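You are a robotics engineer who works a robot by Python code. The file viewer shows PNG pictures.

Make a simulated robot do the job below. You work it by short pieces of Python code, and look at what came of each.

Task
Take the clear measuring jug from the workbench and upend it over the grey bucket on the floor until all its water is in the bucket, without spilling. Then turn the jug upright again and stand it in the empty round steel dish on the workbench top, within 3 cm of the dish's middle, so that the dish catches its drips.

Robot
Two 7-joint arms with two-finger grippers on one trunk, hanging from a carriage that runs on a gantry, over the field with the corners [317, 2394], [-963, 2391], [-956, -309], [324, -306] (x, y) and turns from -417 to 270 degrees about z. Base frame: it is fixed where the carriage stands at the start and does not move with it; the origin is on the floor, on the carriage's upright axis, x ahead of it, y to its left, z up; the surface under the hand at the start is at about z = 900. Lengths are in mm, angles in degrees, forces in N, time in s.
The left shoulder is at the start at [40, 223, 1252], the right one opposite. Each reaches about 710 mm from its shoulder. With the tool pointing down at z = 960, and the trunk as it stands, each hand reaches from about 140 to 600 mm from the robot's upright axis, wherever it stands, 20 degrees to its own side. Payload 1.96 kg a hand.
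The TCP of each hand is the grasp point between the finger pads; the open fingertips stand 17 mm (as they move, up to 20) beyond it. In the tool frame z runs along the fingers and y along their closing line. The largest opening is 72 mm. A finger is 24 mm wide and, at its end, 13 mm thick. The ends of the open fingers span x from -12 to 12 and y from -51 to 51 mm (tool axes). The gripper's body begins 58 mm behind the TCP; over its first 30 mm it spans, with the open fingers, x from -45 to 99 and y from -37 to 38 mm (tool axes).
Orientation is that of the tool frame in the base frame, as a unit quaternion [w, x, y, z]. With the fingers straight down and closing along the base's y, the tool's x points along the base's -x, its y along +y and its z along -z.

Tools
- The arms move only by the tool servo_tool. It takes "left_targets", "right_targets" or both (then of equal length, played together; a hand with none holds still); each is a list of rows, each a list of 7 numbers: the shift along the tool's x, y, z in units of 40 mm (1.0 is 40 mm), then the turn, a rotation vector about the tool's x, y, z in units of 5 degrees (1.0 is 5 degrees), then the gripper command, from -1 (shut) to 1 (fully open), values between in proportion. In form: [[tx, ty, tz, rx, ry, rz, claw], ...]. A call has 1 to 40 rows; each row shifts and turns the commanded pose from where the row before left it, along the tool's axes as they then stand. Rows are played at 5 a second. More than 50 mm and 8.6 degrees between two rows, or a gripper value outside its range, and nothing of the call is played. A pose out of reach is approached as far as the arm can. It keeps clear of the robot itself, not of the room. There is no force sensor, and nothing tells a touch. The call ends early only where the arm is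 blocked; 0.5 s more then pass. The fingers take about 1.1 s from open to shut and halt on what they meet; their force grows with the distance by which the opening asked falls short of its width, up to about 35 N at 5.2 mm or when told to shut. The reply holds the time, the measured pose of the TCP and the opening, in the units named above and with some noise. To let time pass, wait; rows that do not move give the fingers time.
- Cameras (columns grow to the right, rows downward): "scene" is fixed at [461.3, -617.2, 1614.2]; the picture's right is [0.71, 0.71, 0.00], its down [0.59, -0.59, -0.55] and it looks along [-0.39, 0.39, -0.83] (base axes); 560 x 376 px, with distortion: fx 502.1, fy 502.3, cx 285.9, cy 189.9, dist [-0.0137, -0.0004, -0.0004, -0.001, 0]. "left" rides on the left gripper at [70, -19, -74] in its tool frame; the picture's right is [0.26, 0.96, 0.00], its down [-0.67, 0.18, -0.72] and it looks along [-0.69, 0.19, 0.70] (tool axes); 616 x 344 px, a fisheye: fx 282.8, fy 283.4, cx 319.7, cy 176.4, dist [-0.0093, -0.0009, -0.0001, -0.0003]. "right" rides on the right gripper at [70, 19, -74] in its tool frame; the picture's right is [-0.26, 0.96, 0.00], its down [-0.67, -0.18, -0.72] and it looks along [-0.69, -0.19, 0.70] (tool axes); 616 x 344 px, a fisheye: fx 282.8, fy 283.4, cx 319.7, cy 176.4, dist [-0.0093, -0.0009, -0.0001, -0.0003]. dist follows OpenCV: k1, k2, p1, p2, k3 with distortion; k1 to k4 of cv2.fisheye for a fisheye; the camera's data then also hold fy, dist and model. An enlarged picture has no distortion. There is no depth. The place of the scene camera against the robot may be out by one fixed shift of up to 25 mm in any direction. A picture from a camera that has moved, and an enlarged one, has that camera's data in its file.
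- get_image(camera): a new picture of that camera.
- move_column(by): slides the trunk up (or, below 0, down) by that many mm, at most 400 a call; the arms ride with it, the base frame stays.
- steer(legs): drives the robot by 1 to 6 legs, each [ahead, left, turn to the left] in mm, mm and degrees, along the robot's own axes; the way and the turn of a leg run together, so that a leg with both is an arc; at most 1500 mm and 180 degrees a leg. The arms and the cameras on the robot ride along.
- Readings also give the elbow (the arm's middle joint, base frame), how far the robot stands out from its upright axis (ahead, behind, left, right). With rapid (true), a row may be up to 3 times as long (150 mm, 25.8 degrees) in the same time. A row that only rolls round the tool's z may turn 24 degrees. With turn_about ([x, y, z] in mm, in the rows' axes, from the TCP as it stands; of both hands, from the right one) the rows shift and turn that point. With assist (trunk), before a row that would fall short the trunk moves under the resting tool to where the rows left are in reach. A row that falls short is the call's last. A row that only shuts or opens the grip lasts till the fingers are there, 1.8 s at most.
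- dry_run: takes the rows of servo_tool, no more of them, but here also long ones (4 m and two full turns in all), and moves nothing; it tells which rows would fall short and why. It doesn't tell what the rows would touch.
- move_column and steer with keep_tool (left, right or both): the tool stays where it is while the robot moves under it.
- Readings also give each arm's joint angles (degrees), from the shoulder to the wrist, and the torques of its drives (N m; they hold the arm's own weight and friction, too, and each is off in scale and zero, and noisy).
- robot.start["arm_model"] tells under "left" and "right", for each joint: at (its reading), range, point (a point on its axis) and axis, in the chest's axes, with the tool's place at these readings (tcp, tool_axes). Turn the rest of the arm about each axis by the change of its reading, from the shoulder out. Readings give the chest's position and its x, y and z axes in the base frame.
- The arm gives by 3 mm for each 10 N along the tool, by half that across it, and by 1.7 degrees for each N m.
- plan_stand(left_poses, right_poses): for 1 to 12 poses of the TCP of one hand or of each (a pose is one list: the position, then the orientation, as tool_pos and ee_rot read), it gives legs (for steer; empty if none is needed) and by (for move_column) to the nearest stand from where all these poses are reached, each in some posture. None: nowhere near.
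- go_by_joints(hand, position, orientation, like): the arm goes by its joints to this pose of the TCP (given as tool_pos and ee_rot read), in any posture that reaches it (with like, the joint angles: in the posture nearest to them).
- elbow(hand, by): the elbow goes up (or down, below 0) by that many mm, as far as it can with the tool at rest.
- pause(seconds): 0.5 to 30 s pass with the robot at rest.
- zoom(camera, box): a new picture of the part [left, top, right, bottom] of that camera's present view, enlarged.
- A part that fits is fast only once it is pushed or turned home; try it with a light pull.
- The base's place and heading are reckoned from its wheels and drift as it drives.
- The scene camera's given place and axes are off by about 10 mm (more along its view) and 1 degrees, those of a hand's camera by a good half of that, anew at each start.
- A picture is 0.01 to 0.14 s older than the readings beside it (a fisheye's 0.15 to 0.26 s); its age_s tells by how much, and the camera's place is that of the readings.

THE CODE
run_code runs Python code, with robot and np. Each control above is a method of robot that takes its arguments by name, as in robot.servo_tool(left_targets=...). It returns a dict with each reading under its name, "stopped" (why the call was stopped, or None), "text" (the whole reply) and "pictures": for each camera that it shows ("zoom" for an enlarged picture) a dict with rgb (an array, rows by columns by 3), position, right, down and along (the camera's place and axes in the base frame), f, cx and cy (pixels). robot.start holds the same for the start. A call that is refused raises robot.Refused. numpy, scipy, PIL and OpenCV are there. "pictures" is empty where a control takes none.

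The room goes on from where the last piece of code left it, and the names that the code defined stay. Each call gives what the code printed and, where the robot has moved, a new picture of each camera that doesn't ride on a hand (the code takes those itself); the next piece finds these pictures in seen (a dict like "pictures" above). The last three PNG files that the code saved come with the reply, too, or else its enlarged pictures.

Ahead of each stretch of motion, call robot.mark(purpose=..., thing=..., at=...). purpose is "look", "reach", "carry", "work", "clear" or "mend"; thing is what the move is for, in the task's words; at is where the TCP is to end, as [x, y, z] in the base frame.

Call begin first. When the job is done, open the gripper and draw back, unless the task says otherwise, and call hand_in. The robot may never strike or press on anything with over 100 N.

Request:
begin()

```text
The code runs in /workdir/runs/start0.
time_s: 0.0
left_tool_pos: [310.2, -24.4, 1242.4]
left_ee_rot: [-0.001, 0.0, 1.0, -0.001]
left_gripper_width: 72.0
left_joint angles: [156.9, -6.0, 59.4, 91.8, 43.0, -64.9, 18.0]
left_joint torques: [10.21, 5.14, 1.37, -7.72, 0.06, 0.01, 0.01]
left_elbow: [155.0, 172.2, 1483.6]
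right_tool_pos: [339.7, -404.4, 1149.8]
right_ee_rot: [0.0, 0.0, 1.0, -0.001]
right_gripper_width: 72.3
right_joint angles: [150.3, -0.2, -46.1, 107.2, -31.7, -46.7, -17.8]
right_joint torques: [13.62, -3.16, -2.41, -5.63, 0.04, 0.0, 0.01]
right_elbow: [185.0, -240.0, 1468.8]
trunk travel left (down, up): [-575.0, 265.0]
robot x, y, heading: [0.8, 2.1, -0.1]
stands out: [386.0, 94.0, 280.0, 455.0]
chest position: [0.5, -0.4, 1252.7]
chest axes: [[1.0, 0.0, 0.0], [0.0, 1.0, 0.0], [0.0, 0.0, 1.0]]
at 0 s; pictures: scene
```

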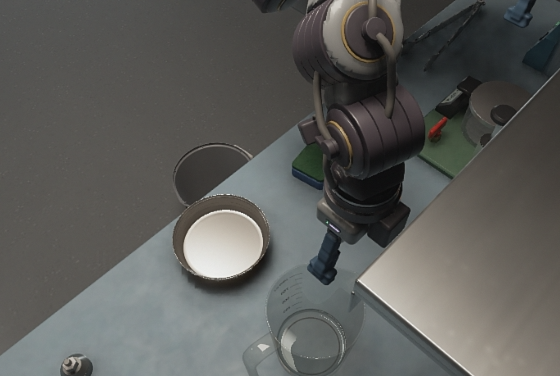

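```python
import numpy as np, cv2, json
from PIL import Image
print({k:v for k,v in robot.start.items() if k not in('pictures',)})
def save(p,name,scale=1):
    im=Image.fromarray(p['rgb'])
    if scale!=1: im=im.resize((int(im.width*scale),int(im.height*scale)),Image.LANCZOS)
    im.save(name)
P={}
for c in ['scene','left','right']:
    r=robot.get_image(camera=c)
    P[c]=r['pictures'][c]
    print(c,{k:v for k,v in P[c].items() if k!='rgb'})
    save(P[c],c+'.png',2)
```

```text
{'stopped': None, 'text': 'time_s: 0.0\nleft_tool_pos: [310.2, -24.4, 1242.4]\nleft_ee_rot: [-0.001, 0.0, 1.0, -0.001]\nleft_gripper_width: 72.0\nleft_joint angles: [156.9, -6.0, 59.4, 91.8, 43.0, -64.9, 18.0]\nleft_joint torques: [10.21, 5.14, 1.37, -7.72, 0.06, 0.01, 0.01]\nleft_elbow: [155.0, 172.2, 1483.6]\nright_tool_pos: [339.7, -404.4, 1149.8]\nright_ee_rot: [0.0, 0.0, 1.0, -0.001]\nright_gripper_width: 72.3\nright_joint angles: [150.3, -0.2, -46.1, 107.2, -31.7, -46.7, -17.8]\nright_joint torques: [13.62, -3.16, -2.41, -5.63, 0.04, 0.0, 0.01]\nright_elbow: [185.0, -240.0, 1468.8]\ntrunk travel left (down, up): [-575.0, 265.0]\nrobot x, y, heading: [0.8, 2.1, -0.1]\nstands out: [386.0, 94.0, 280.0, 455.0]\nchest position: [0.5, -0.4, 1252.7]\nchest axes: [[1.0, 0.0, 0.0], [0.0, 1.0, 0.0], [0.0, 0.0, 1.0]]', 'time_s': 0.0, 'left_tool_pos': [310.2, -24.4, 1242.4], 'left_ee_rot': [-0.001, 0.0, 1.0, -0.001], 'left_gripper_width': 72.0, 'left_joint angles': [156.9, -6.0, 59.4, 91.8, 43.0, -64.9, 18.0], 'left_joint torques': [10.21, 5.14, 1.37, -7.72, 0.06, 0.01, 0.01], 'left_elbow': [155.0, 172.2, 1483.6], 'right_tool_pos': [339.7, -404.4, 1149.8], 'right_ee_rot': [0.0, 0.0, 1.0, -0.001], 'right_gripper_width': 72.3, 'right_joint angles': [150.3, -0.2, -46.1, 107.2, -31.7, -46.7, -17.8], 'right_joint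 torques': [13.62, -3.16, -2.41, -5.63, 0.04, 0.0, 0.01], 'right_elbow': [185.0, -240.0, 1468.8], 'trunk travel left (down, up)': [-575.0, 265.0], 'robot x, y, heading': [0.8, 2.1, -0.1], 'stands out': [386.0, 94.0, 280.0, 455.0], 'chest position': [0.5, -0.4, 1252.7], 'chest axes': [[1.0, 0.0, 0.0], [0.0, 1.0, 0.0], [0.0, 0.0, 1.0]], 'arm_model': {'left': {'at': [156.85, -6.0, 59.41, 91.81, 42.97, -64.85, 17.96], 'range': [[-66.0, 170.0], [-23.0, 147.0], [-147.0, 147.0], [2.0, 144.0], [-84.0, 84.0], [-115.0, 115.0], [-172.0, 172.0]], 'point': [[40.0, 157.9, 0.0], [40.0, 222.7, 0.0], [70.6, 214.5, 71.5], [153.9, 171.7, 230.5], [250.8, -5.9, 192.0], [310.6, -25.2, 162.5], [310.6, -25.2, 107.5]], 'axis': [[0.0, -1.0, 0.0], [-0.9195, 0.0, 0.3931], [-0.391, 0.1046, -0.9144], [0.8124, 0.5061, -0.2895], [0.4044, -0.1315, 0.9051], [-0.3081, -0.9513, -0.0006], [0.0001, -0.0006, 1.0]], 'slides': [False, False, False, False, False, False, False], 'tcp': [310.5, -25.1, -10.5], 'tool_axes': [[-1.0, -0.0002, 0.0001], [-0.0002, 1.0, 0.0006], [-0.0001, 0.0006, -1.0]]}, 'right': {'at': [150.29, -0.19, -46.11, 107.23, -31.65, -46.73, -17.8], 'range': [[-66.0, 170.0], [-23.0, 147.0], [-147.0, 147.0], [2.0, 144.0], [-84.0, 84.0], [-115.0, 115.0], [-172.0, 172.0]], 'point': [[40.0, -157.9, 0.0], [40.0, -222.7, 0.0], [78.7, -222.4, 67.9], [185.9, -241.8, 216.9], [291.6, -388.3, 118.1], [339.7, -403.7, 70.5], [339.8, -403.7, 15.5]], 'axis': [[0.0, -1.0, 0.0], [0.8685, 0.0, -0.4956], [0.4956, 0.0034, 0.8685], [0.6248, 0.6933, -0.3592], [-0.6521, 0.2103, -0.7284], [-0.3065, -0.9519, -0.0004], [0.0004, 0.0003, -1.0]], 'slides': [False, False, False, False, False, False, False], 'tcp': [339.8, -403.7, -102.5], 'tool_axes': [[-1.0, 0.0008, -0.0004], [0.0008, 1.0, 0.0003], [0.0004, 0.0003, -1.0]]}}}
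scene {'position': array([ 461.3, -617.2, 1614.2]), 'right': array([0.7056, 0.7086, 0.    ]), 'down': array([ 0.5898, -0.5873, -0.5543]), 'along': array([-0.3927,  0.3911, -0.8323]), 'f': 502.1, 'cx': 285.9, 'cy': 189.9, 'fy': 502.3, 'dist': array([-0.0137, -0.0004, -0.0004, -0.001 ,  0.    ]), 'model': 'radial', 'age_s': 0.09}
left {'position': array([ 240.7,  -44.3, 1315.6]), 'right': array([-0.2624,  0.9649,  0.0011]), 'down': array([0.675 , 0.1827, 0.7148]), 'along': array([ 0.6896,  0.1883, -0.6993]), 'f': 282.8, 'cx': 319.7, 'cy': 176.4, 'fy': 283.4, 'dist': array([-0.0093, -0.0009, -0.0001, -0.0003]), 'model': 'fisheye', 'age_s': 0.186}
right {'position': array([ 269.7, -384.5, 1223. ]), 'right': array([ 2.631e-01,  9.648e-01, -1.000e-04]), 'down': array([ 0.6733, -0.1836,  0.7162]), 'along': array([ 0.6909, -0.1885, -0.6979]), 'f': 282.8, 'cx': 319.7, 'cy': 176.4, 'fy': 283.4, 'dist': array([-0.0093, -0.0009, -0.0001, -0.0003]), 'model': 'fisheye', 'age_s': 0.172}
at 0 s; pictures: scene.png, left.png, right.png
```

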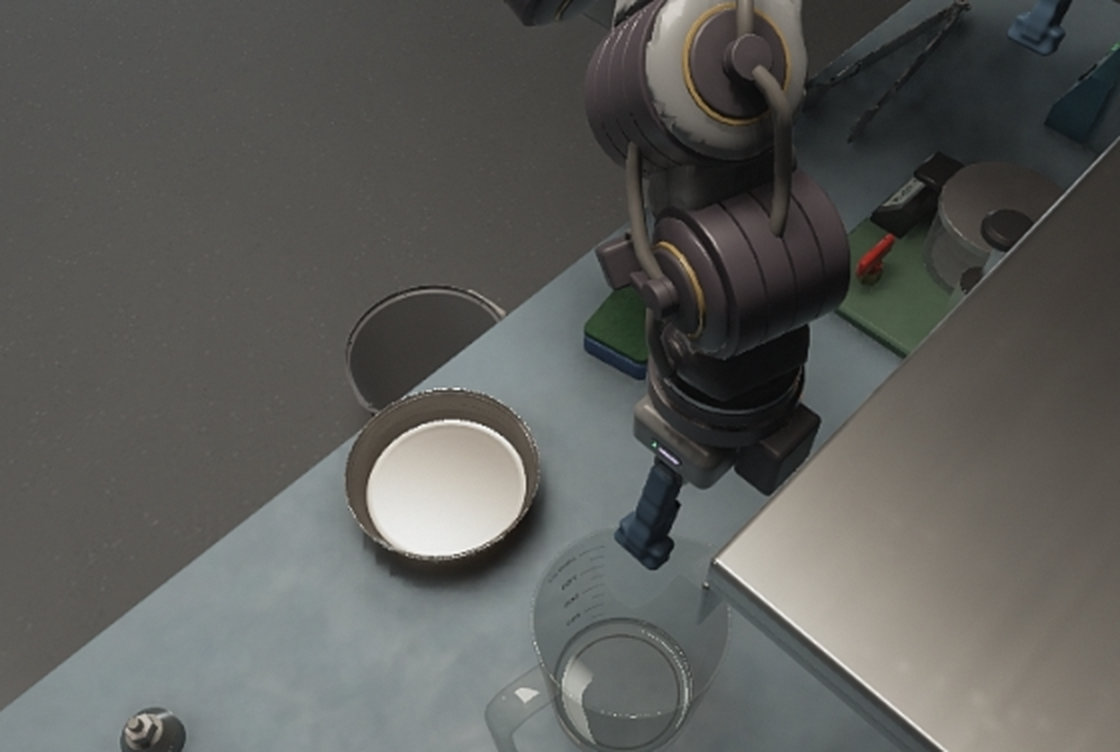

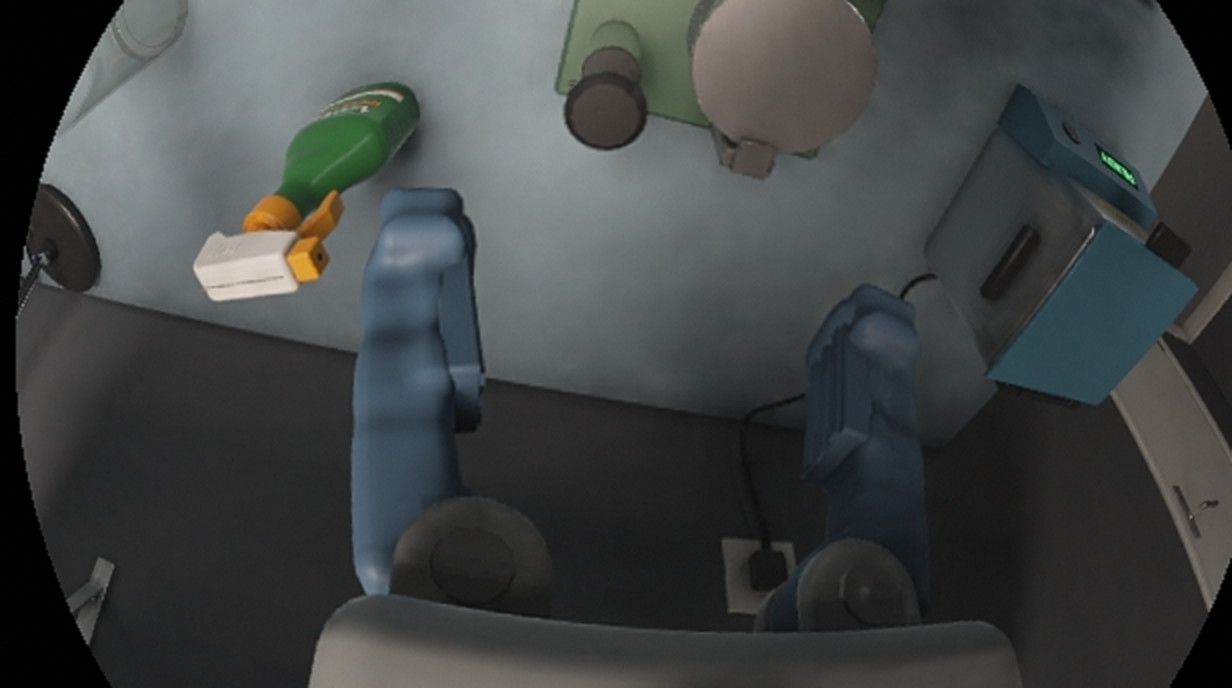

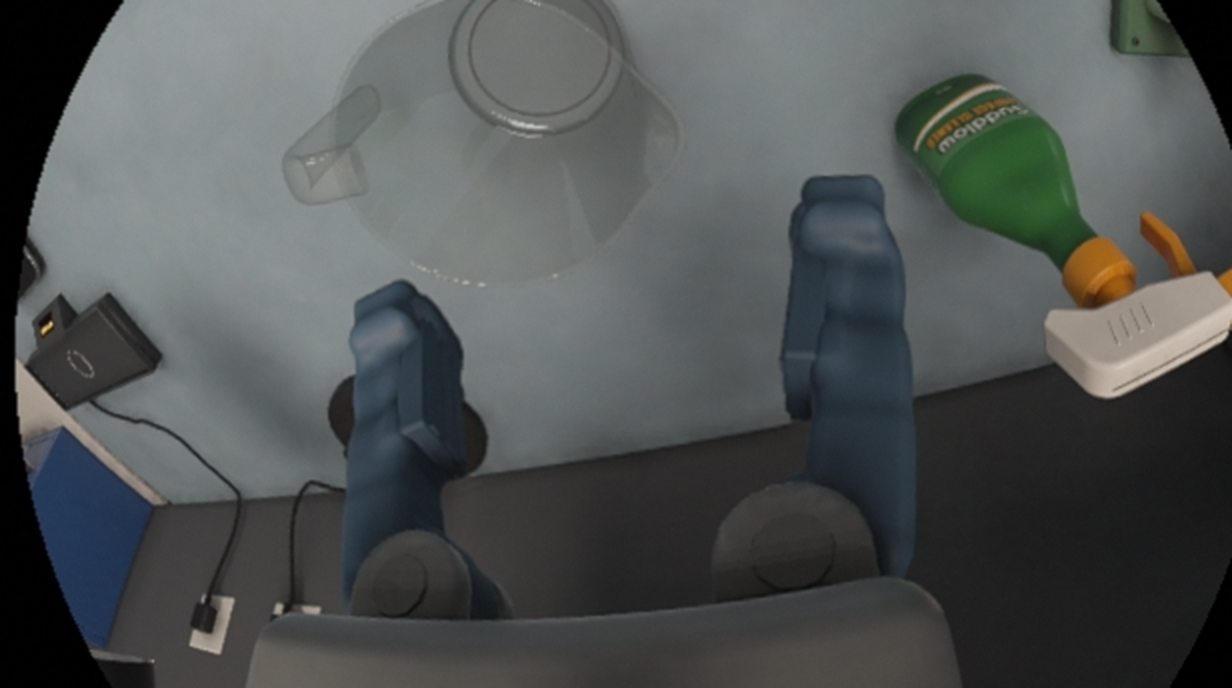

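```python
Z={}
Z['s_jug']=robot.zoom(camera='scene',box=[225,250,385,376])['pictures']['zoom']
Z['s_dish']=robot.zoom(camera='scene',box=[150,125,300,295])['pictures']['zoom']
Z['r_jug']=robot.zoom(camera='right',box=[120,0,370,170])['pictures']['zoom']
for k,v in Z.items():
    print(k,v['rgb'].shape,{a:b for a,b in v.items() if a!='rgb'})
    save(v,k+'.png',1.5)
```

```text
s_jug (375, 560, 3) {'position': array([ 461.3, -617.2, 1614.2]), 'right': array([0.7056, 0.7086, 0.    ]), 'down': array([ 0.5898, -0.5873, -0.5543]), 'along': array([-0.3927,  0.3911, -0.8323]), 'f': 1489.4, 'cx': 222.8, 'cy': -178.4, 'age_s': 0.09}
s_dish (375, 560, 3) {'position': array([ 461.3, -617.2, 1614.2]), 'right': array([0.7056, 0.7086, 0.    ]), 'down': array([ 0.5898, -0.5873, -0.5543]), 'along': array([-0.3927,  0.3911, -0.8323]), 'f': 1107.9, 'cx': 414.4, 'cy': 143.2, 'age_s': 0.09}
r_jug (616, 616, 3) {'position': array([ 269.7, -384.5, 1223. ]), 'right': array([ 2.631e-01,  9.648e-01, -1.000e-04]), 'down': array([ 0.6733, -0.1836,  0.7162]), 'along': array([ 0.6909, -0.1885, -0.6979]), 'f': 489.6, 'cx': 513.6, 'cy': 540.0, 'age_s': 0.172}
at 0 s; pictures: s_jug.png, s_dish.png, r_jug.png
```

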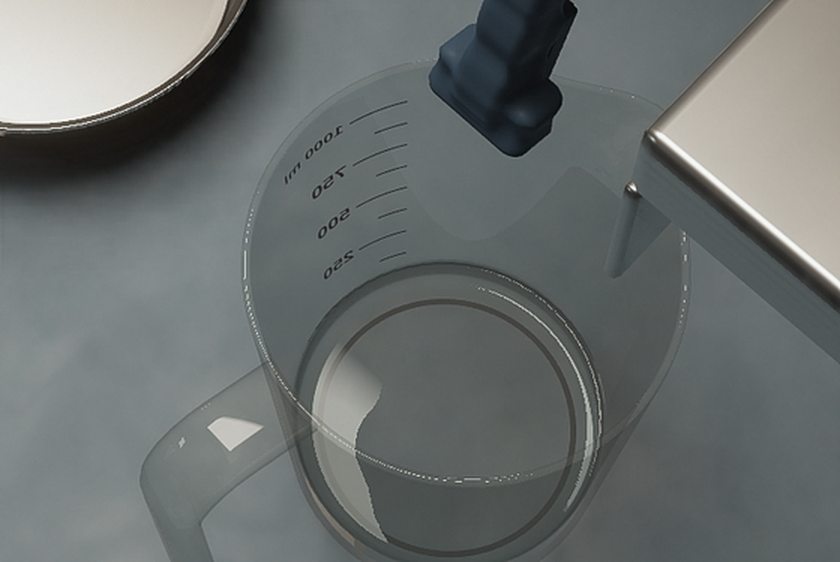

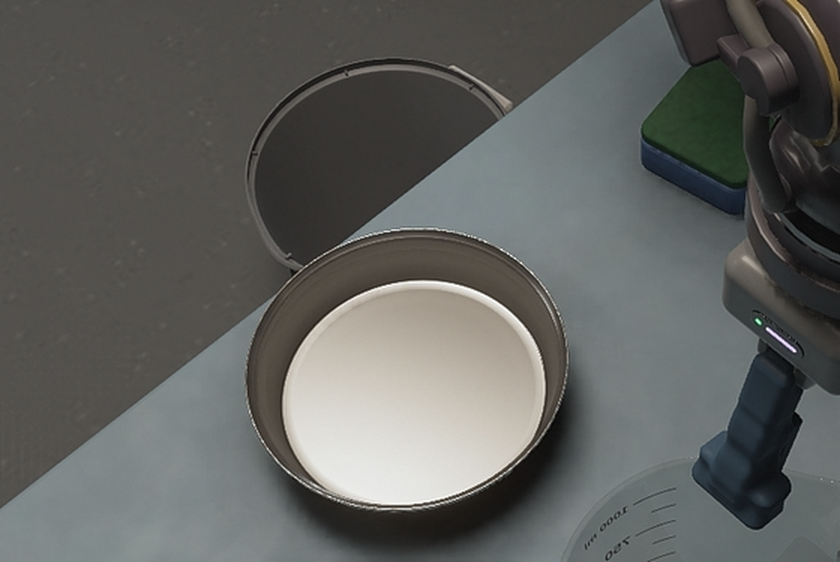

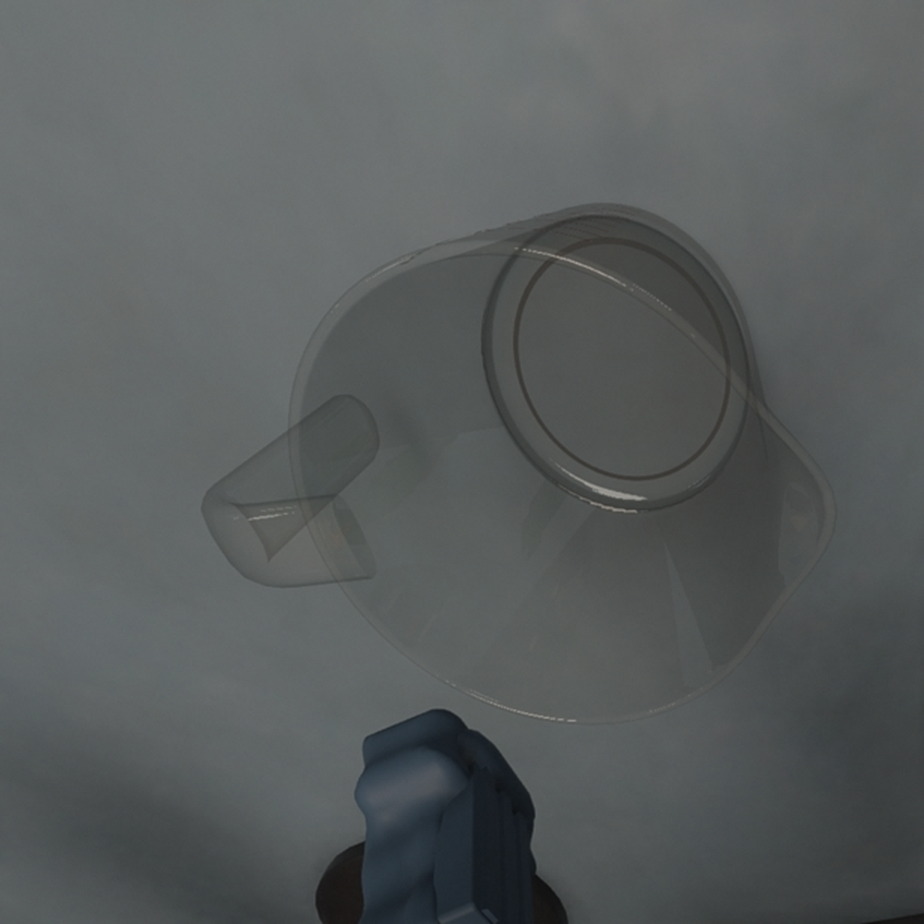

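```python
def ray(p,u,v):
    fy=p.get('fy',p['f'])
    x=(u-p['cx'])/p['f']; y=(v-p['cy'])/fy
    m=p.get('model')
    if m=='fisheye':
        td=np.hypot(x,y); k=p['dist']; th=td
        for _ in range(20):
            th=td/(1+k[0]*th**2+k[1]*th**4+k[2]*th**6+k[3]*th**8)
        s=np.sin(th)/max(td,1e-9)
        d=np.array([x*s,y*s,np.cos(th)])
    elif m=='radial':
        K=np.array([[p['f'],0,p['cx']],[0,fy,p['cy']],[0,0,1]])
        q=cv2.undistortPoints(np.array([[[u,v]]],float),K,np.array(p['dist']))[0,0]
        d=np.array([q[0],q[1],1])
    else: d=np.array([x,y,1])
    w=d[0]*p['right']+d[1]*p['down']+d[2]*p['along']
    return w/np.linalg.norm(w)
def proj(p,X):
    X=np.atleast_2d(np.array(X,float))-p['position']
    R=np.array([p['right'],p['down'],p['along']])
    c=X@np.linalg.inv(R)
    fy=p.get('fy',p['f']); m=p.get('model')
    if m=='fisheye':
        r=np.hypot(c[:,0],c[:,1]); th=np.arctan2(r,c[:,2]); k=p['dist']
        td=th*(1+k[0]*th**2+k[1]*th**4+k[2]*th**6+k[3]*th**8)
        x=c[:,0]/r*td; y=c[:,1]/r*td
    else:
        x=c[:,0]/c[:,2]; y=c[:,1]/c[:,2]
        if m=='radial':
            k=p['dist']; r2=x*x+y*y; s=1+k[0]*r2+k[1]*r2**2+k[4]*r2**3
            x,y=x*s+2*k[2]*x*y+k[3]*(r2+2*x*x), y*s+k[2]*(r2+2*y*y)+2*k[3]*x*y
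    return np.c_[x*p['f']+p['cx'],y*fy+p['cy']]
def onz(p,u,v,z):
    d=ray(p,u,v); return p['position']+d*(z-p['position'][2])/d[2]
def tri(*obs):
    A=np.zeros((3,3));b=np.zeros(3);L=[]
    for p,u,v in obs:
        d=ray(p,u,v);M=np.eye(3)-np.outer(d,d);A+=M;b+=M@p['position'];L.append((M,p['position']))
    X=np.linalg.solve(A,b)
    return X,[float(np.linalg.norm(M@(X-o))) for M,o in L]
def circ(pts):
    pts=np.array(pts)[:,:2]
    A=np.c_[2*pts,np.ones(len(pts))];s=np.linalg.lstsq(A,(pts**2).sum(1),rcond=None)[0]
    r=np.sqrt(s[2]+s[0]**2+s[1]**2)
    return s[:2].round(1),round(r,1),np.std(np.hypot(*(pts-s[:2]).T)).round(2)
np.set_printoptions(precision=1,suppress=True)
S=1/1.5
# dish rim
dr=[(247,375),(262,316),(310,263),(400,228),(480,241),(540,285),(569,355),(550,425),(490,484),(400,510),(320,495),(262,440)]
db=[(283,400),(310,325),(410,281),(500,305),(547,378),(520,450),(400,505),(320,480)]
for z in (900,920,940,950,960):
    print('dish rim',z,circ([onz(Z['s_dish'],u*S,v*S,z) for u,v in dr]),'bottom',circ([onz(Z['s_dish'],u*S,v*S,z) for u,v in db]))
br=[(290,271),(255,222),(246,175),(262,125),(310,80),(385,58),(445,66),(500,100)]
for z in (200,250,300,350,400):
    print('bucket',z,circ([onz(Z['s_dish'],u*S,v*S,z) for u,v in br]))
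print('table edge',onz(Z['s_dish'],0,508*S,900),onz(Z['s_dish'],655*S,0,900),onz(P['scene'],0,355,900))
jr_s=[(243,250),(262,178),(310,115),(400,65),(689,270),(675,360),(610,440),(480,486),(370,462),(290,385),(255,320)]
jr_r=[(290,410),(305,345),(360,280),(450,242),(520,243),(600,272),(305,520),(370,622),(470,695),(580,724),(660,714)]
for z in (1020,1040,1060,1080):
    print('jug rim',z,circ([onz(Z['s_jug'],u*S,v*S,z) for u,v in jr_s]),circ([onz(Z['r_jug'],u*S,v*S,z) for u,v in jr_r]))
jf_s=[(447,300),(370,325),(322,420),(360,520),(450,555),(540,515),(574,425),(540,340)]
jf_r=[(610,239),(540,268),(516,345),(550,435),(640,478),(705,445),(729,375),(690,280)]
for z in (890,900,910):
    print('jug foot',z,circ([onz(Z['s_jug'],u*S,v*S,z) for u,v in jf_s]),circ([onz(Z['r_jug'],u*S,v*S,z) for u,v in jf_r]))
Z['s_h']=robot.zoom(camera='scene',box=[225,300,335,376])['pictures']['zoom']
Z['r_h']=robot.zoom(camera='right',box=[130,30,220,120])['pictures']['zoom']
Z['r_all']=robot.zoom(camera='right',box=[60,0,616,344])['pictures']['zoom']
for k in ['s_h','r_h','r_all']: save(Z[k],k+'.png',1.5)
```

```text
dish rim 900 (array([ 111.7, -416.6]), np.float64(78.0), np.float64(0.54)) bottom (array([ 124.5, -423.8]), np.float64(62.4), np.float64(1.33))
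dish rim 920 (array([ 121.5, -422.2]), np.float64(75.8), np.float64(0.52)) bottom (array([ 133.9, -429.2]), np.float64(60.6), np.float64(1.29))
dish rim 940 (array([ 131.3, -427.8]), np.float64(73.6), np.float64(0.51)) bottom (array([ 143.4, -434.6]), np.float64(58.9), np.float64(1.25))
dish rim 950 (array([ 136.1, -430.6]), np.float64(72.5), np.float64(0.5)) bottom (array([ 148.1, -437.3]), np.float64(58.0), np.float64(1.23))
dish rim 960 (array([ 141. , -433.4]), np.float64(71.4), np.float64(0.49)) bottom (array([ 152.8, -440. ]), np.float64(57.1), np.float64(1.22))
bucket 200 (array([-419.1,  -86.1]), np.float64(147.8), np.float64(2.18))
bucket 250 (array([-388. , -104.9]), np.float64(142.6), np.float64(2.1))
bucket 300 (array([-356.9, -123.7]), np.float64(137.3), np.float64(2.03))
bucket 350 (array([-325.8, -142.4]), np.float64(132.1), np.float64(1.95))
bucket 400 (array([-294.6, -161.2]), np.float64(126.9), np.float64(1.87))
table edge [  37. -600.  900.] [  34.3 -165.3  900. ] [  38.4 -763.7  900. ]
jug rim 1020 (array([ 330.7, -435.1]), np.float64(61.3), np.float64(0.58)) (array([ 346.3, -471. ]), np.float64(68.1), np.float64(0.3))
jug rim 1040 (array([ 335.1, -441.2]), np.float64(59.3), np.float64(0.56)) (array([ 338.7, -462.5]), np.float64(61.4), np.float64(0.27))
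jug rim 1060 (array([ 339.5, -447.4]), np.float64(57.2), np.float64(0.54)) (array([ 331.2, -454. ]), np.float64(54.7), np.float64(0.24))
jug rim 1080 (array([ 343.9, -453.5]), np.float64(55.2), np.float64(0.52)) (array([ 323.6, -445.5]), np.float64(48.0), np.float64(0.21))
jug foot 890 (array([ 335.4, -440.1]), np.float64(41.0), np.float64(0.4)) (array([ 339.3, -464.9]), np.float64(42.3), np.float64(0.23))
jug foot 900 (array([ 337.1, -442.6]), np.float64(40.4), np.float64(0.39)) (array([ 337.2, -462.5]), np.float64(41.0), np.float64(0.22))
jug foot 910 (array([ 338.9, -445. ]), np.float64(39.8), np.float64(0.39)) (array([ 335.1, -460.1]), np.float64(39.7), np.float64(0.22))
at 0 s; pictures: s_h.png, r_h.png, r_all.png
```

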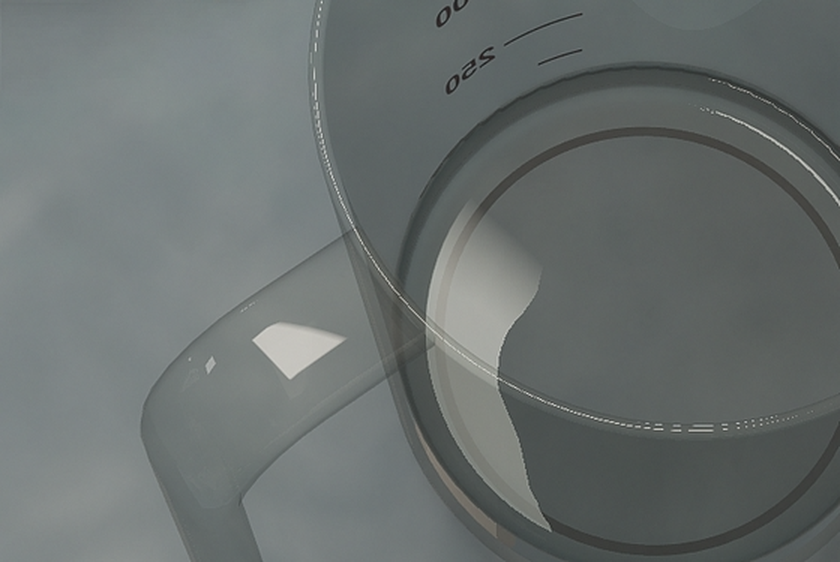

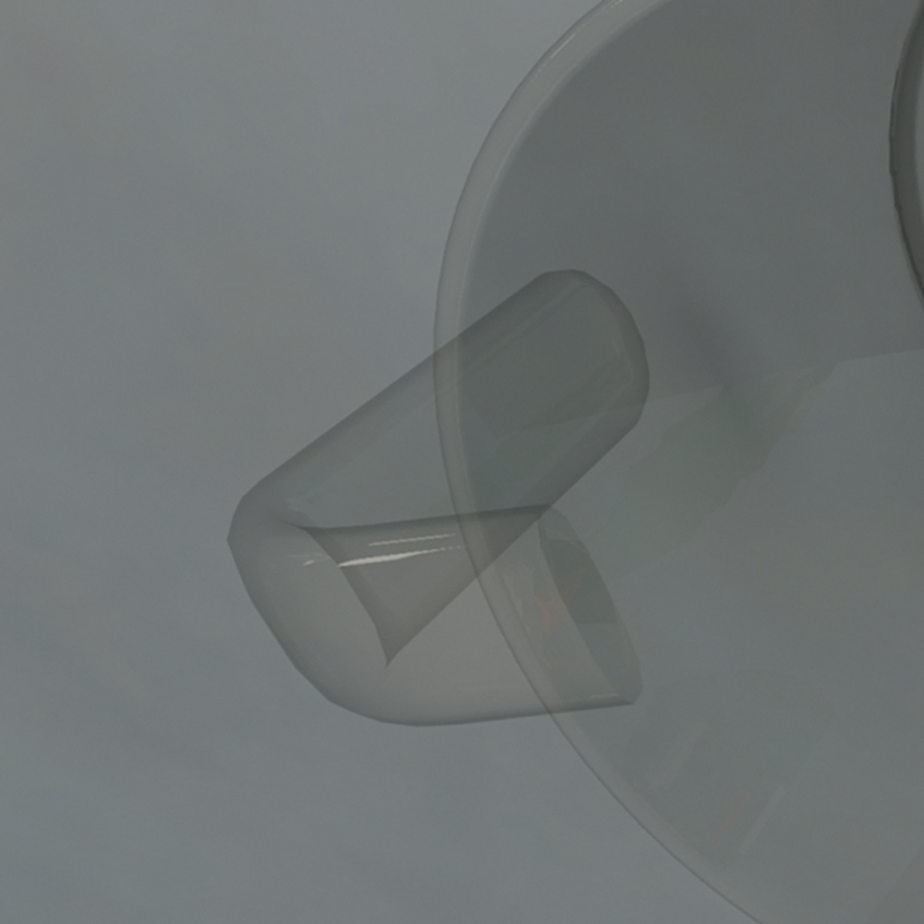

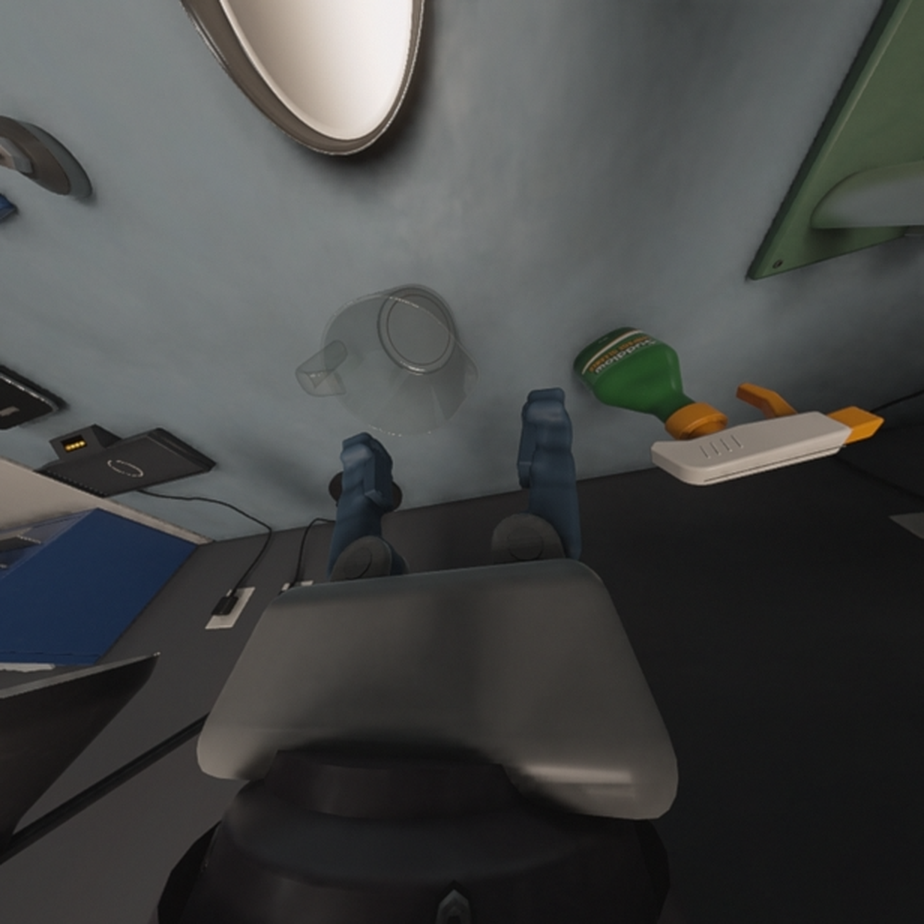

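```python
Z['r_left']=robot.zoom(camera='right',box=[10,80,260,344])['pictures']['zoom']
Z['l_left']=robot.zoom(camera='left',box=[10,0,260,344])['pictures']['zoom']
Z['s_sh']=robot.zoom(camera='scene',box=[330,250,440,340])['pictures']['zoom']
for k in ['r_left','l_left','s_sh']: save(Z[k],k+'.png',1.5); print(k,{a:b for a,b in Z[k].items() if a in('f','cx','cy')})
pr=P['right']
for n,(u,v) in dict(lampbase_l=(330,415),lampbase_r=(486,440),charger1=(160,360),charger2=(110,295),dev=(44,268),backedge=(700,432),spray=(960,120)).items():
    print(n,onz(pr,u/2,v/2,900))
print('weight',onz(P['scene'],76,366,900),onz(Z['r_all'],70*S,170*S,900))
print('dish edge in right',[onz(Z['r_all'],u*S,v*S,945) for u,v in [(183,0),(250,100),(335,154),(395,110),(425,10)]],circ([onz(Z['r_all'],u*S,v*S,945) for u,v in [(183,0),(250,100),(335,154),(395,110),(425,10)]]))
# handle
for z in (1010,1020,1030,1040):
    print(z,'outer corner',onz(Z['r_h'],229*S,540*S,z),onz(Z['r_h'],330*S,700*S,z),'root',onz(Z['r_h'],545*S,506*S,z),onz(Z['r_h'],636*S,702*S,z))
for z in (930,940,950,960,970):
    print(z,'end',onz(Z['r_h'],545*S,275*S,z),onz(Z['r_h'],642*S,420*S,z))
print('spout',onz(Z['r_jug'],836*S,505*S,1042),onz(Z['r_jug'],828*S,545*S,1042))
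```

```text
r_left {'f': 143.6, 'cx': 307.8, 'cy': 307.8}
l_left {'f': 143.6, 'cx': 307.8, 'cy': 307.8}
s_sh {'f': 2082.2, 'cx': -132.5, 'cy': -249.2}
lampbase_l [ 594.1 -810.3  900. ]
lampbase_r [ 670.4 -654.7  900. ]
charger1 [ 458.5 -996.5  900. ]
charger2 [ 358.9 -986.7  900. ]
dev [  281.  -1083.4   900. ]
backedge [ 710.5 -444.   900. ]
spray [ 434.1 -211.3  900. ]
weight [ 127.  -695.5  900. ] [ 134.2 -712.7  900. ]
dish edge in right [array([ 133.7, -514.4,  945. ]), array([ 167.6, -505.7,  945. ]), array([ 200.9, -464.3,  945. ]), array([ 196.8, -412.4,  945. ]), array([ 172.9, -380.4,  945. ])] (array([ 130.6, -441.5]), np.float64(73.5), np.float64(0.76))
1010 outer corner [ 315.  -569.5 1010. ] [ 336.1 -573.6 1010. ] root [ 321.8 -528.8 1010. ] [ 347.1 -534.6 1010. ]
1020 outer corner [ 312.9 -560.8 1020. ] [ 333.  -564.8 1020. ] root [ 319.3 -522.1 1020. ] [ 343.4 -527.5 1020. ]
1030 outer corner [ 310.8 -552.1 1030. ] [ 329.9 -555.9 1030. ] root [ 316.9 -515.3 1030. ] [ 339.8 -520.5 1030. ]
1040 outer corner [ 308.7 -543.4 1040. ] [ 326.8 -547.  1040. ] root [ 314.4 -508.5 1040. ] [ 336.2 -513.5 1040. ]
930 end [ 311.2 -559.3  930. ] [ 333.6 -558.5  930. ]
940 end [ 309.8 -553.3  940. ] [ 331.4 -552.6  940. ]
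950 end [ 308.4 -547.4  950. ] [ 329.3 -546.6  950. ]
960 end [ 307.  -541.4  960. ] [ 327.1 -540.7  960. ]
970 end [ 305.6 -535.4  970. ] [ 324.9 -534.7  970. ]
spout [ 348.8 -389.2 1042. ] [ 358.4 -393.3 1042. ]
at 0 s; pictures: r_left.png, l_left.png, s_sh.png
```

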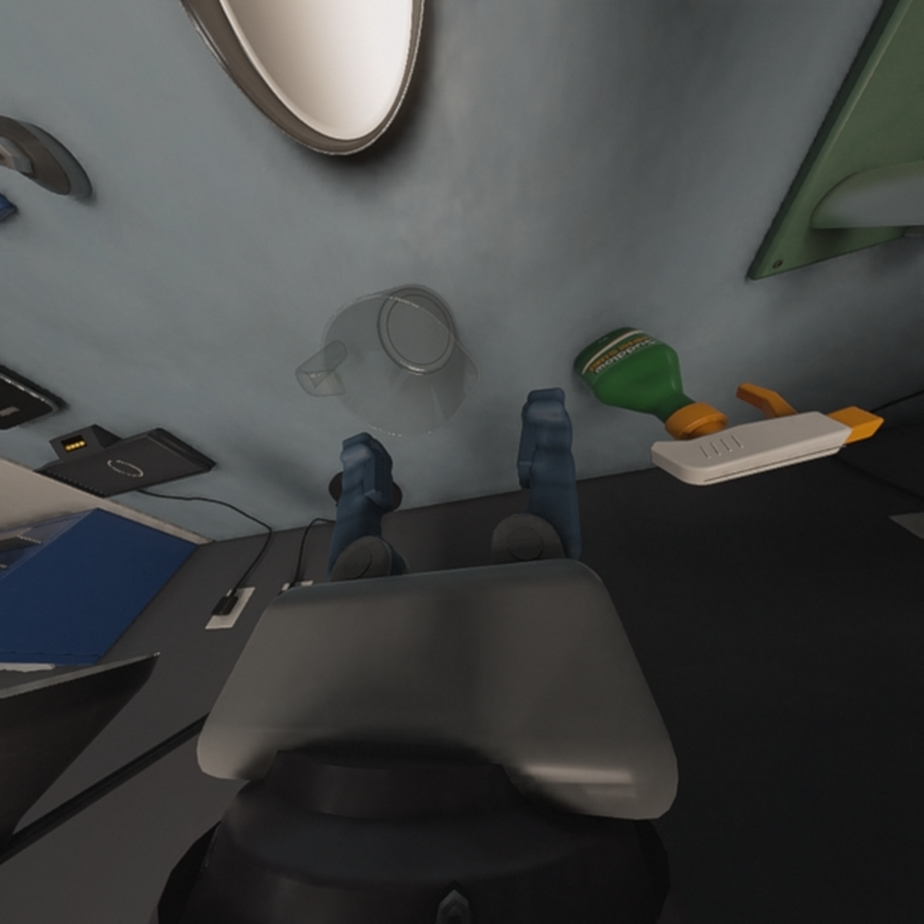

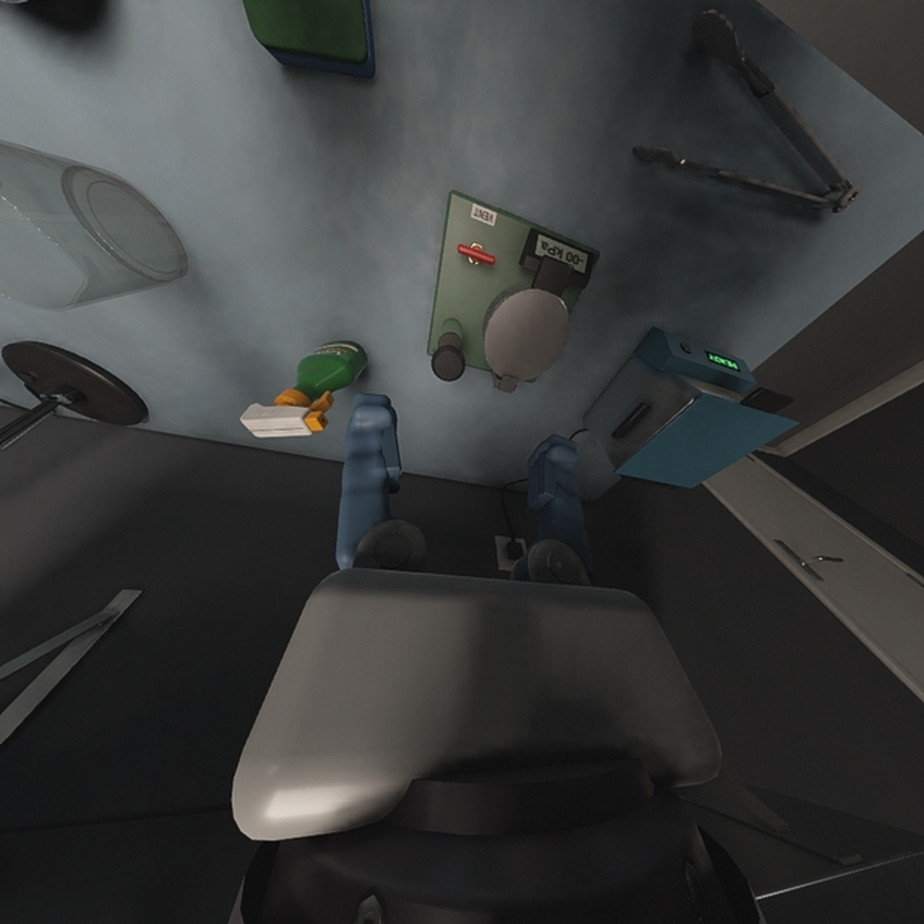

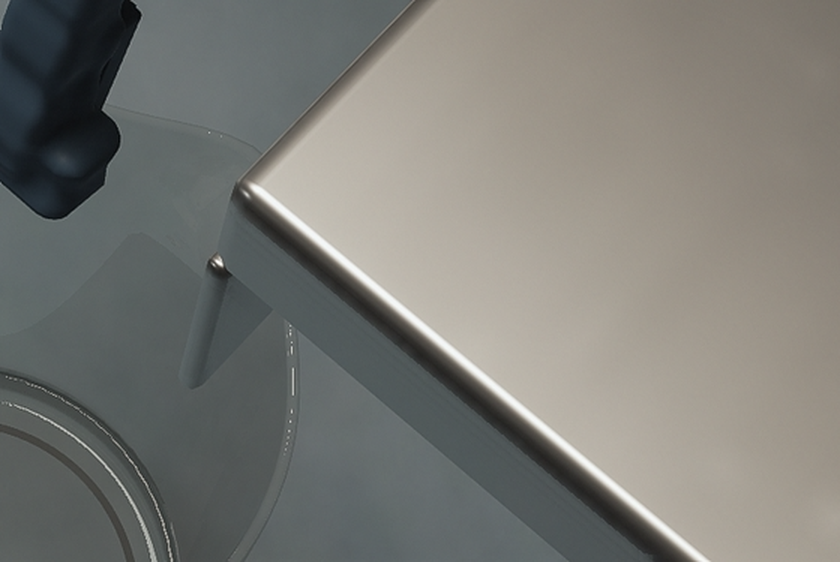

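```python
def onx(p,u,v,x):
    d=ray(p,u,v); return p['position']+d*(x-p['position'][0])/d[0]
L=Z['l_left']; Rr=Z['r_all']
print('wall/table',onz(L,200*S,443*S,900),onz(L,480*S,486*S,900))
print('shelf/wall',onx(L,0,828*S,712),onx(L,235*S,808*S,712))
print('bracket foot',onx(L,130*S,590*S,712))
for z in (1400,1450,1480,1500): print(z,'shelf corner',onz(Z['s_sh'],238*S,186*S,z),'edge left cam',onz(L,757*S,900*S,z),onz(L,924*S,852*S,z))
for n,(u,v) in dict(tip=(160,654),a=(0,700),b=(0,835),arm1=(205,715),arm0=(0,860)).items():
    d=ray(Rr,u*S,v*S); print(n,np.round(d*100),[Rr['position']+d*t for t in (300,450,600)])
print('lamp base in left',circ([onz(L,u*S,v*S,912) for u,v in [(2,352),(40,342),(110,372),(148,418),(110,419)]]))
Z['r_lamp']=robot.zoom(camera='right',box=[10,290,110,344])['pictures']['zoom']
Z['l_lamp']=robot.zoom(camera='left',box=[8,100,70,200])['pictures']['zoom']
Z['r_bl']=robot.zoom(camera='right',box=[10,180,140,344])['pictures']['zoom']
for k in ['r_lamp','l_lamp','r_bl']: save(Z[k],k+'.png',1.5); print(k,{a:b for a,b in Z[k].items() if a in('f','cx','cy')})
```

```text
wall/table [ 758.3 -589.1  900. ] [740.2 151.1 900. ]
shelf/wall [ 712.  -352.5 1416.5] [ 712.  -166.9 1418.7]
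bracket foot [ 712.  -418.9 1228.9]
1400 shelf corner [ 418.  -528.7 1400. ] edge left cam [ 430.7  165.7 1400. ] [ 431.1  321.1 1400. ]
1450 shelf corner [ 428.1 -549.4 1450. ] edge left cam [ 543.2  290.1 1450. ] [ 543.9  537.6 1450. ]
1480 shelf corner [ 434.2 -561.8 1480. ] edge left cam [ 610.8  364.8 1480. ] [ 611.5  667.5 1480. ]
1500 shelf corner [ 438.2 -570.  1500. ] edge left cam [ 655.8  414.5 1500. ] [ 656.7  754.1 1500. ]
tip [ 48. -88.  -3.] [array([ 412.6, -648.1, 1214. ]), array([ 484. , -779.9, 1209.5]), array([ 555.5, -911.8, 1204.9])]
a [ 33. -94.   4.] [array([ 369.9, -667.1, 1233.9]), array([ 419.9, -808.4, 1239.3]), array([ 470. , -949.7, 1244.7])]
b [ 44. -88.  19.] [array([ 402.1, -647.9, 1278.6]), array([ 468.3, -779.6, 1306.4]), array([ 534.4, -911.3, 1334.2])]
arm1 [ 60. -80.   7.] [array([ 449.5, -623.6, 1245.2]), array([ 539.5, -743.1, 1256.3]), array([ 629.4, -862.7, 1267.4])]
arm0 [ 46. -86.  21.] [array([ 406.8, -643.9, 1285.6]), array([ 475.3, -773.6, 1316.9]), array([ 543.9, -903.3, 1348.2])]
lamp base in left (array([ 628.4, -709.6]), np.float64(87.4), np.float64(2.57))
r_lamp {'f': 384.0, 'cx': 823.3, 'cy': -207.7}
l_lamp {'f': 143.6, 'cx': 307.8, 'cy': 307.8}
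r_bl {'f': 289.3, 'cx': 620.1, 'cy': -4.5}
at 0 s; pictures: r_lamp.png, l_lamp.png, r_bl.png
```

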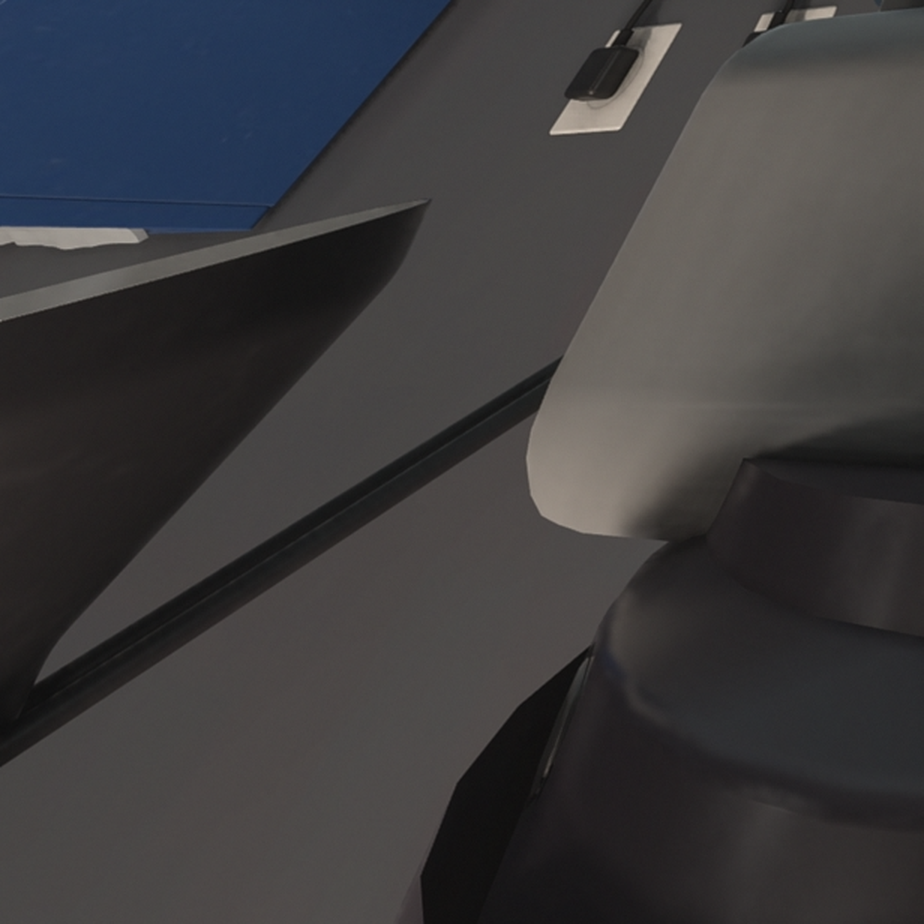

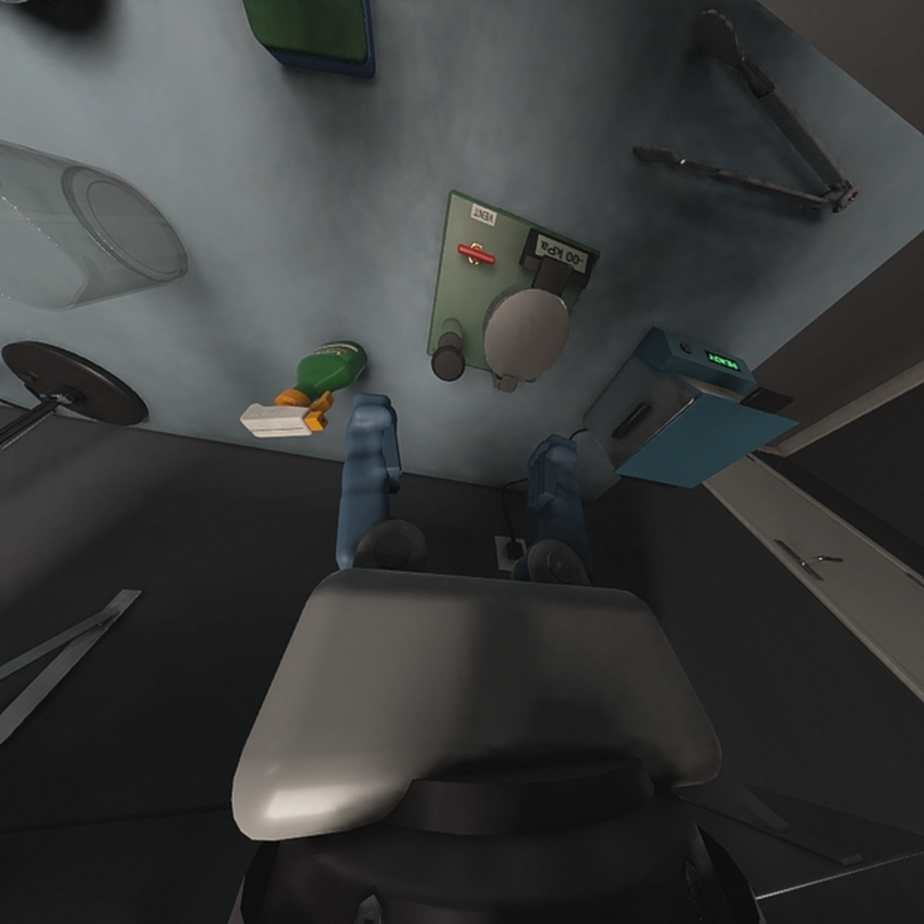

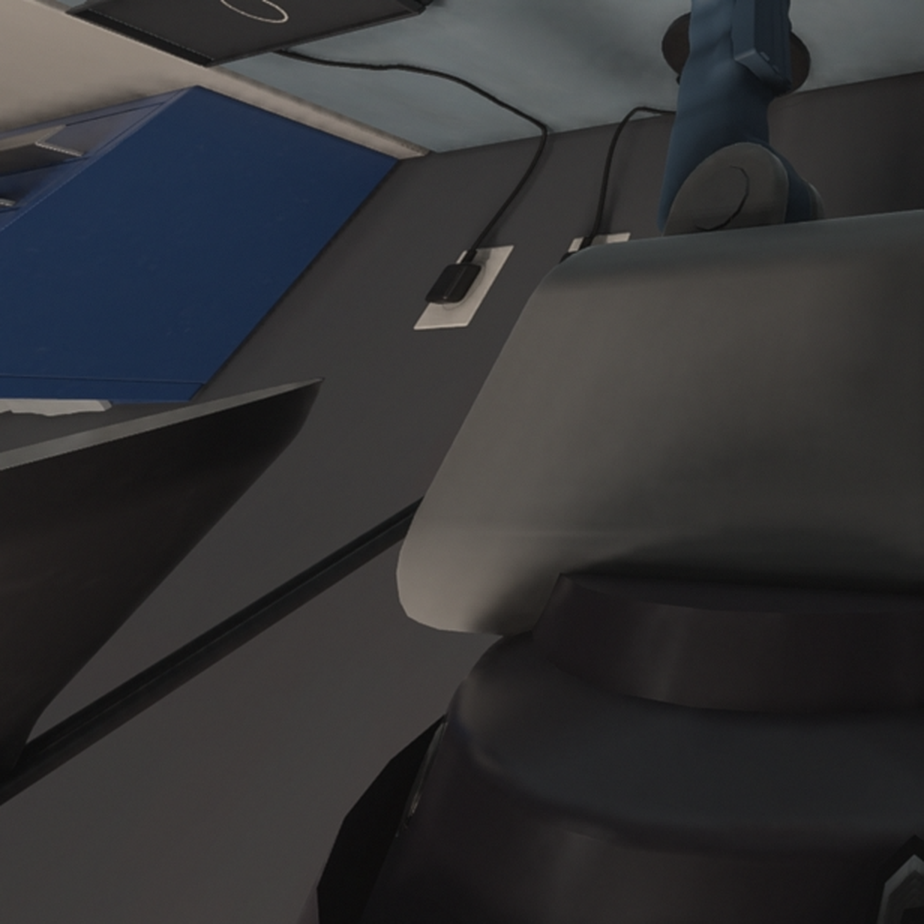

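```python
from scipy.spatial.transform import Rotation as Rot, Slerp
from scipy.optimize import least_squares
AM=robot.start['arm_model']
def fk(q,side='right',pts=False):
    m=AM[side]; R=np.eye(3); t=np.zeros(3); out=[]
    for i in range(7):
        a=np.array(m['axis'][i]); a/=np.linalg.norm(a); p=np.array(m['point'][i])
        out.append(R@p+t)
        Ri=Rot.from_rotvec(a*np.radians(q[i]-m['at'][i])).as_matrix()
        t=R@(p-Ri@p)+t; R=R@Ri
    pos=R@np.array(m['tcp'])+t; RR=R@np.array(m['tool_axes']).T
    return (pos,RR,np.array(out)) if pts else (pos,RR)
RNG=np.array(AM['right']['range'])
def ik(pos,R,q0,side='right',w=0.02):
    q0=np.clip(q0,RNG[:,0]+1,RNG[:,1]-1)
    mid=RNG.mean(1); half=(RNG[:,1]-RNG[:,0])/2
    def f(q):
        p,Rq=fk(q,side)
        return np.r_[p-pos,np.degrees(Rot.from_matrix(Rq@R.T).as_rotvec())*3,w*(q-q0),1.0*((q-mid)/half)**5]
    s=least_squares(f,q0,bounds=(RNG[:,0],RNG[:,1]))
    r=f(s.x)
    return s.x,np.linalg.norm(r[:3]),np.linalg.norm(r[3:6])/3
def toolR(az,phi):
    a=np.radians(az);p=np.radians(phi)
    s=np.array([np.cos(a),np.sin(a),0]);u=np.array([0,0,1.])
    z=s*np.cos(p)-u*np.sin(p); x=s*np.sin(p)+u*np.cos(p)
    return np.c_[x,np.cross(z,x),z]
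def q2R(q): return Rot.from_quat([q[1],q[2],q[3],q[0]]).as_matrix()
def R2q(R):
    q=Rot.from_matrix(R).as_quat(); return [float(q[3]),float(q[0]),float(q[1]),float(q[2])]
def Rz(d): return Rot.from_euler('z',d,degrees=True).as_matrix()
q0=np.array(AM['right']['at'])
G=np.array([322,-545,1005.])
import time
t0=time.time()
for phi in (25,35,45):
  for (bx,by,h) in [(0,-290,0),(-60,-290,0),(-100,-290,0),(0,-200,0),(0,-290,-20),(-60,-290,20),(0,-150,0)]:
    c=np.array([bx,by,1252.7]); 
    pr_=Rz(-h)@(G-c); R=Rz(-h)@toolR(79,phi)
    q,e1,e2=ik(pr_,R,q0)
    pts=fk(q,pts=True)[2]@Rz(h).T+c
    print(phi,(bx,by,h),q.round(0),round(e1,1),round(e2,1),'elbow',pts[3].round(0),'w5',pts[4].round(0),'w6',pts[5].round(0))
print(time.time()-t0)
```

```text
25 (0, -290, 0) [126.  60.  -9. 106. -35. -43.  67.] 0.0 0.0 elbow [ 160. -740. 1304.] w5 [ 242. -729. 1116.] w6 [ 292. -699. 1078.]
25 (-60, -290, 0) [112.  57.   9.  92. -37. -46.  78.] 0.0 0.0 elbow [ 126. -728. 1282.] w5 [ 236. -728. 1108.] w6 [ 292. -699. 1078.]
25 (-100, -290, 0) [102.  55.  23.  81. -34. -51.  82.] 0.0 0.0 elbow [ 100. -720. 1261.] w5 [ 233. -725. 1103.] w6 [ 292. -699. 1078.]
25 (0, -200, 0) [133.  75.  -5.  91. -15. -63.  58.] 0.0 0.0 elbow [ 107. -675. 1277.] w5 [ 237. -703. 1121.] w6 [ 292. -699. 1078.]
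25 (0, -290, -20) [102.  36.  22.  87. -36. -48.  80.] 0.0 0.0 elbow [ 115. -725. 1273.] w5 [ 235. -727. 1106.] w6 [ 292. -699. 1078.]
25 (-60, -290, 20) [153.  69. -51. 103. -51. -45.  72.] 0.0 0.0 elbow [ 185. -705. 1310.] w5 [ 239. -728. 1112.] w6 [ 292. -699. 1078.]
25 (0, -150, 0) [125.  78.   6.  79.  -7. -74.  53.] 0.0 0.0 elbow [ 101. -627. 1262.] w5 [ 239. -689. 1122.] w6 [ 292. -699. 1078.]
35 (0, -290, 0) [132.  50. -16. 112. -33. -35.  69.] 0.0 0.0 elbow [ 179. -717. 1341.] w5 [ 251. -715. 1149.] w6 [ 295. -684. 1104.]
35 (-60, -290, 0) [122.  50.  -1.  98. -31. -40.  77.] 0.0 0.0 elbow [ 138. -711. 1319.] w5 [ 245. -713. 1143.] w6 [ 295. -684. 1104.]
35 (-100, -290, 0) [114.  49.  11.  87. -29. -44.  81.] 0.0 0.0 elbow [ 111. -706. 1299.] w5 [ 241. -711. 1139.] w6 [ 295. -684. 1104.]
35 (0, -200, 0) [141.  64. -18.  97. -19. -54.  61.] 0.0 0.0 elbow [ 128. -661. 1317.] w5 [ 243. -692. 1150.] w6 [ 295. -684. 1104.]
35 (0, -290, -20) [111.  30.  14.  93. -33. -41.  80.] 0.0 0.0 elbow [ 129. -706. 1311.] w5 [ 243. -713. 1140.] w6 [ 295. -684. 1104.]
35 (-60, -290, 20) [152.  60. -52. 109. -44. -38.  70.] 0.0 0.0 elbow [ 198. -684. 1345.] w5 [ 249. -713. 1148.] w6 [ 295. -684. 1104.]
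35 (0, -150, 0) [141.  70. -14.  86.  -9. -65.  55.] 0.0 0.0 elbow [ 113. -620. 1299.] w5 [ 244. -677. 1151.] w6 [ 295. -684. 1104.]
45 (0, -290, 0) [135.  39. -20. 116. -32. -28.  71.] 0.0 0.0 elbow [ 197. -684. 1373.] w5 [ 262. -695. 1178.] w6 [ 299. -665. 1127.]
45 (-60, -290, 0) [128.  41.  -7. 102. -27. -34.  79.] 0.0 0.0 elbow [ 151. -685. 1351.] w5 [ 255. -693. 1173.] w6 [ 299. -665. 1127.]
45 (-100, -290, 0) [121.  41.   3.  91. -24. -39.  82.] 0.0 0.0 elbow [ 123. -683. 1332.] w5 [ 250. -690. 1170.] w6 [ 299. -665. 1127.]
45 (0, -200, 0) [142.  53. -24. 102. -22. -46.  64.] 0.0 0.0 elbow [ 152. -637. 1353.] w5 [ 251. -675. 1177.] w6 [ 299. -665. 1127.]
45 (0, -290, -20) [118.  23.   8.  97. -29. -36.  82.] 0.0 0.0 elbow [ 141. -681. 1344.] w5 [ 252. -693. 1171.] w6 [ 299. -665. 1127.]
45 (-60, -290, 20) [151.  50. -50. 115. -39. -31.  70.] 0.0 0.0 elbow [ 210. -657. 1375.] w5 [ 259. -692. 1178.] w6 [ 299. -665. 1127.]
45 (0, -150, 0) [144.  60. -23.  92. -14. -56.  58.] 0.0 0.0 elbow [ 133. -603. 1335.] w5 [ 249. -662. 1176.] w6 [ 299. -665. 1127.]
2.639846086502075
at 0 s; pictures: none, as the robot has not moved
```

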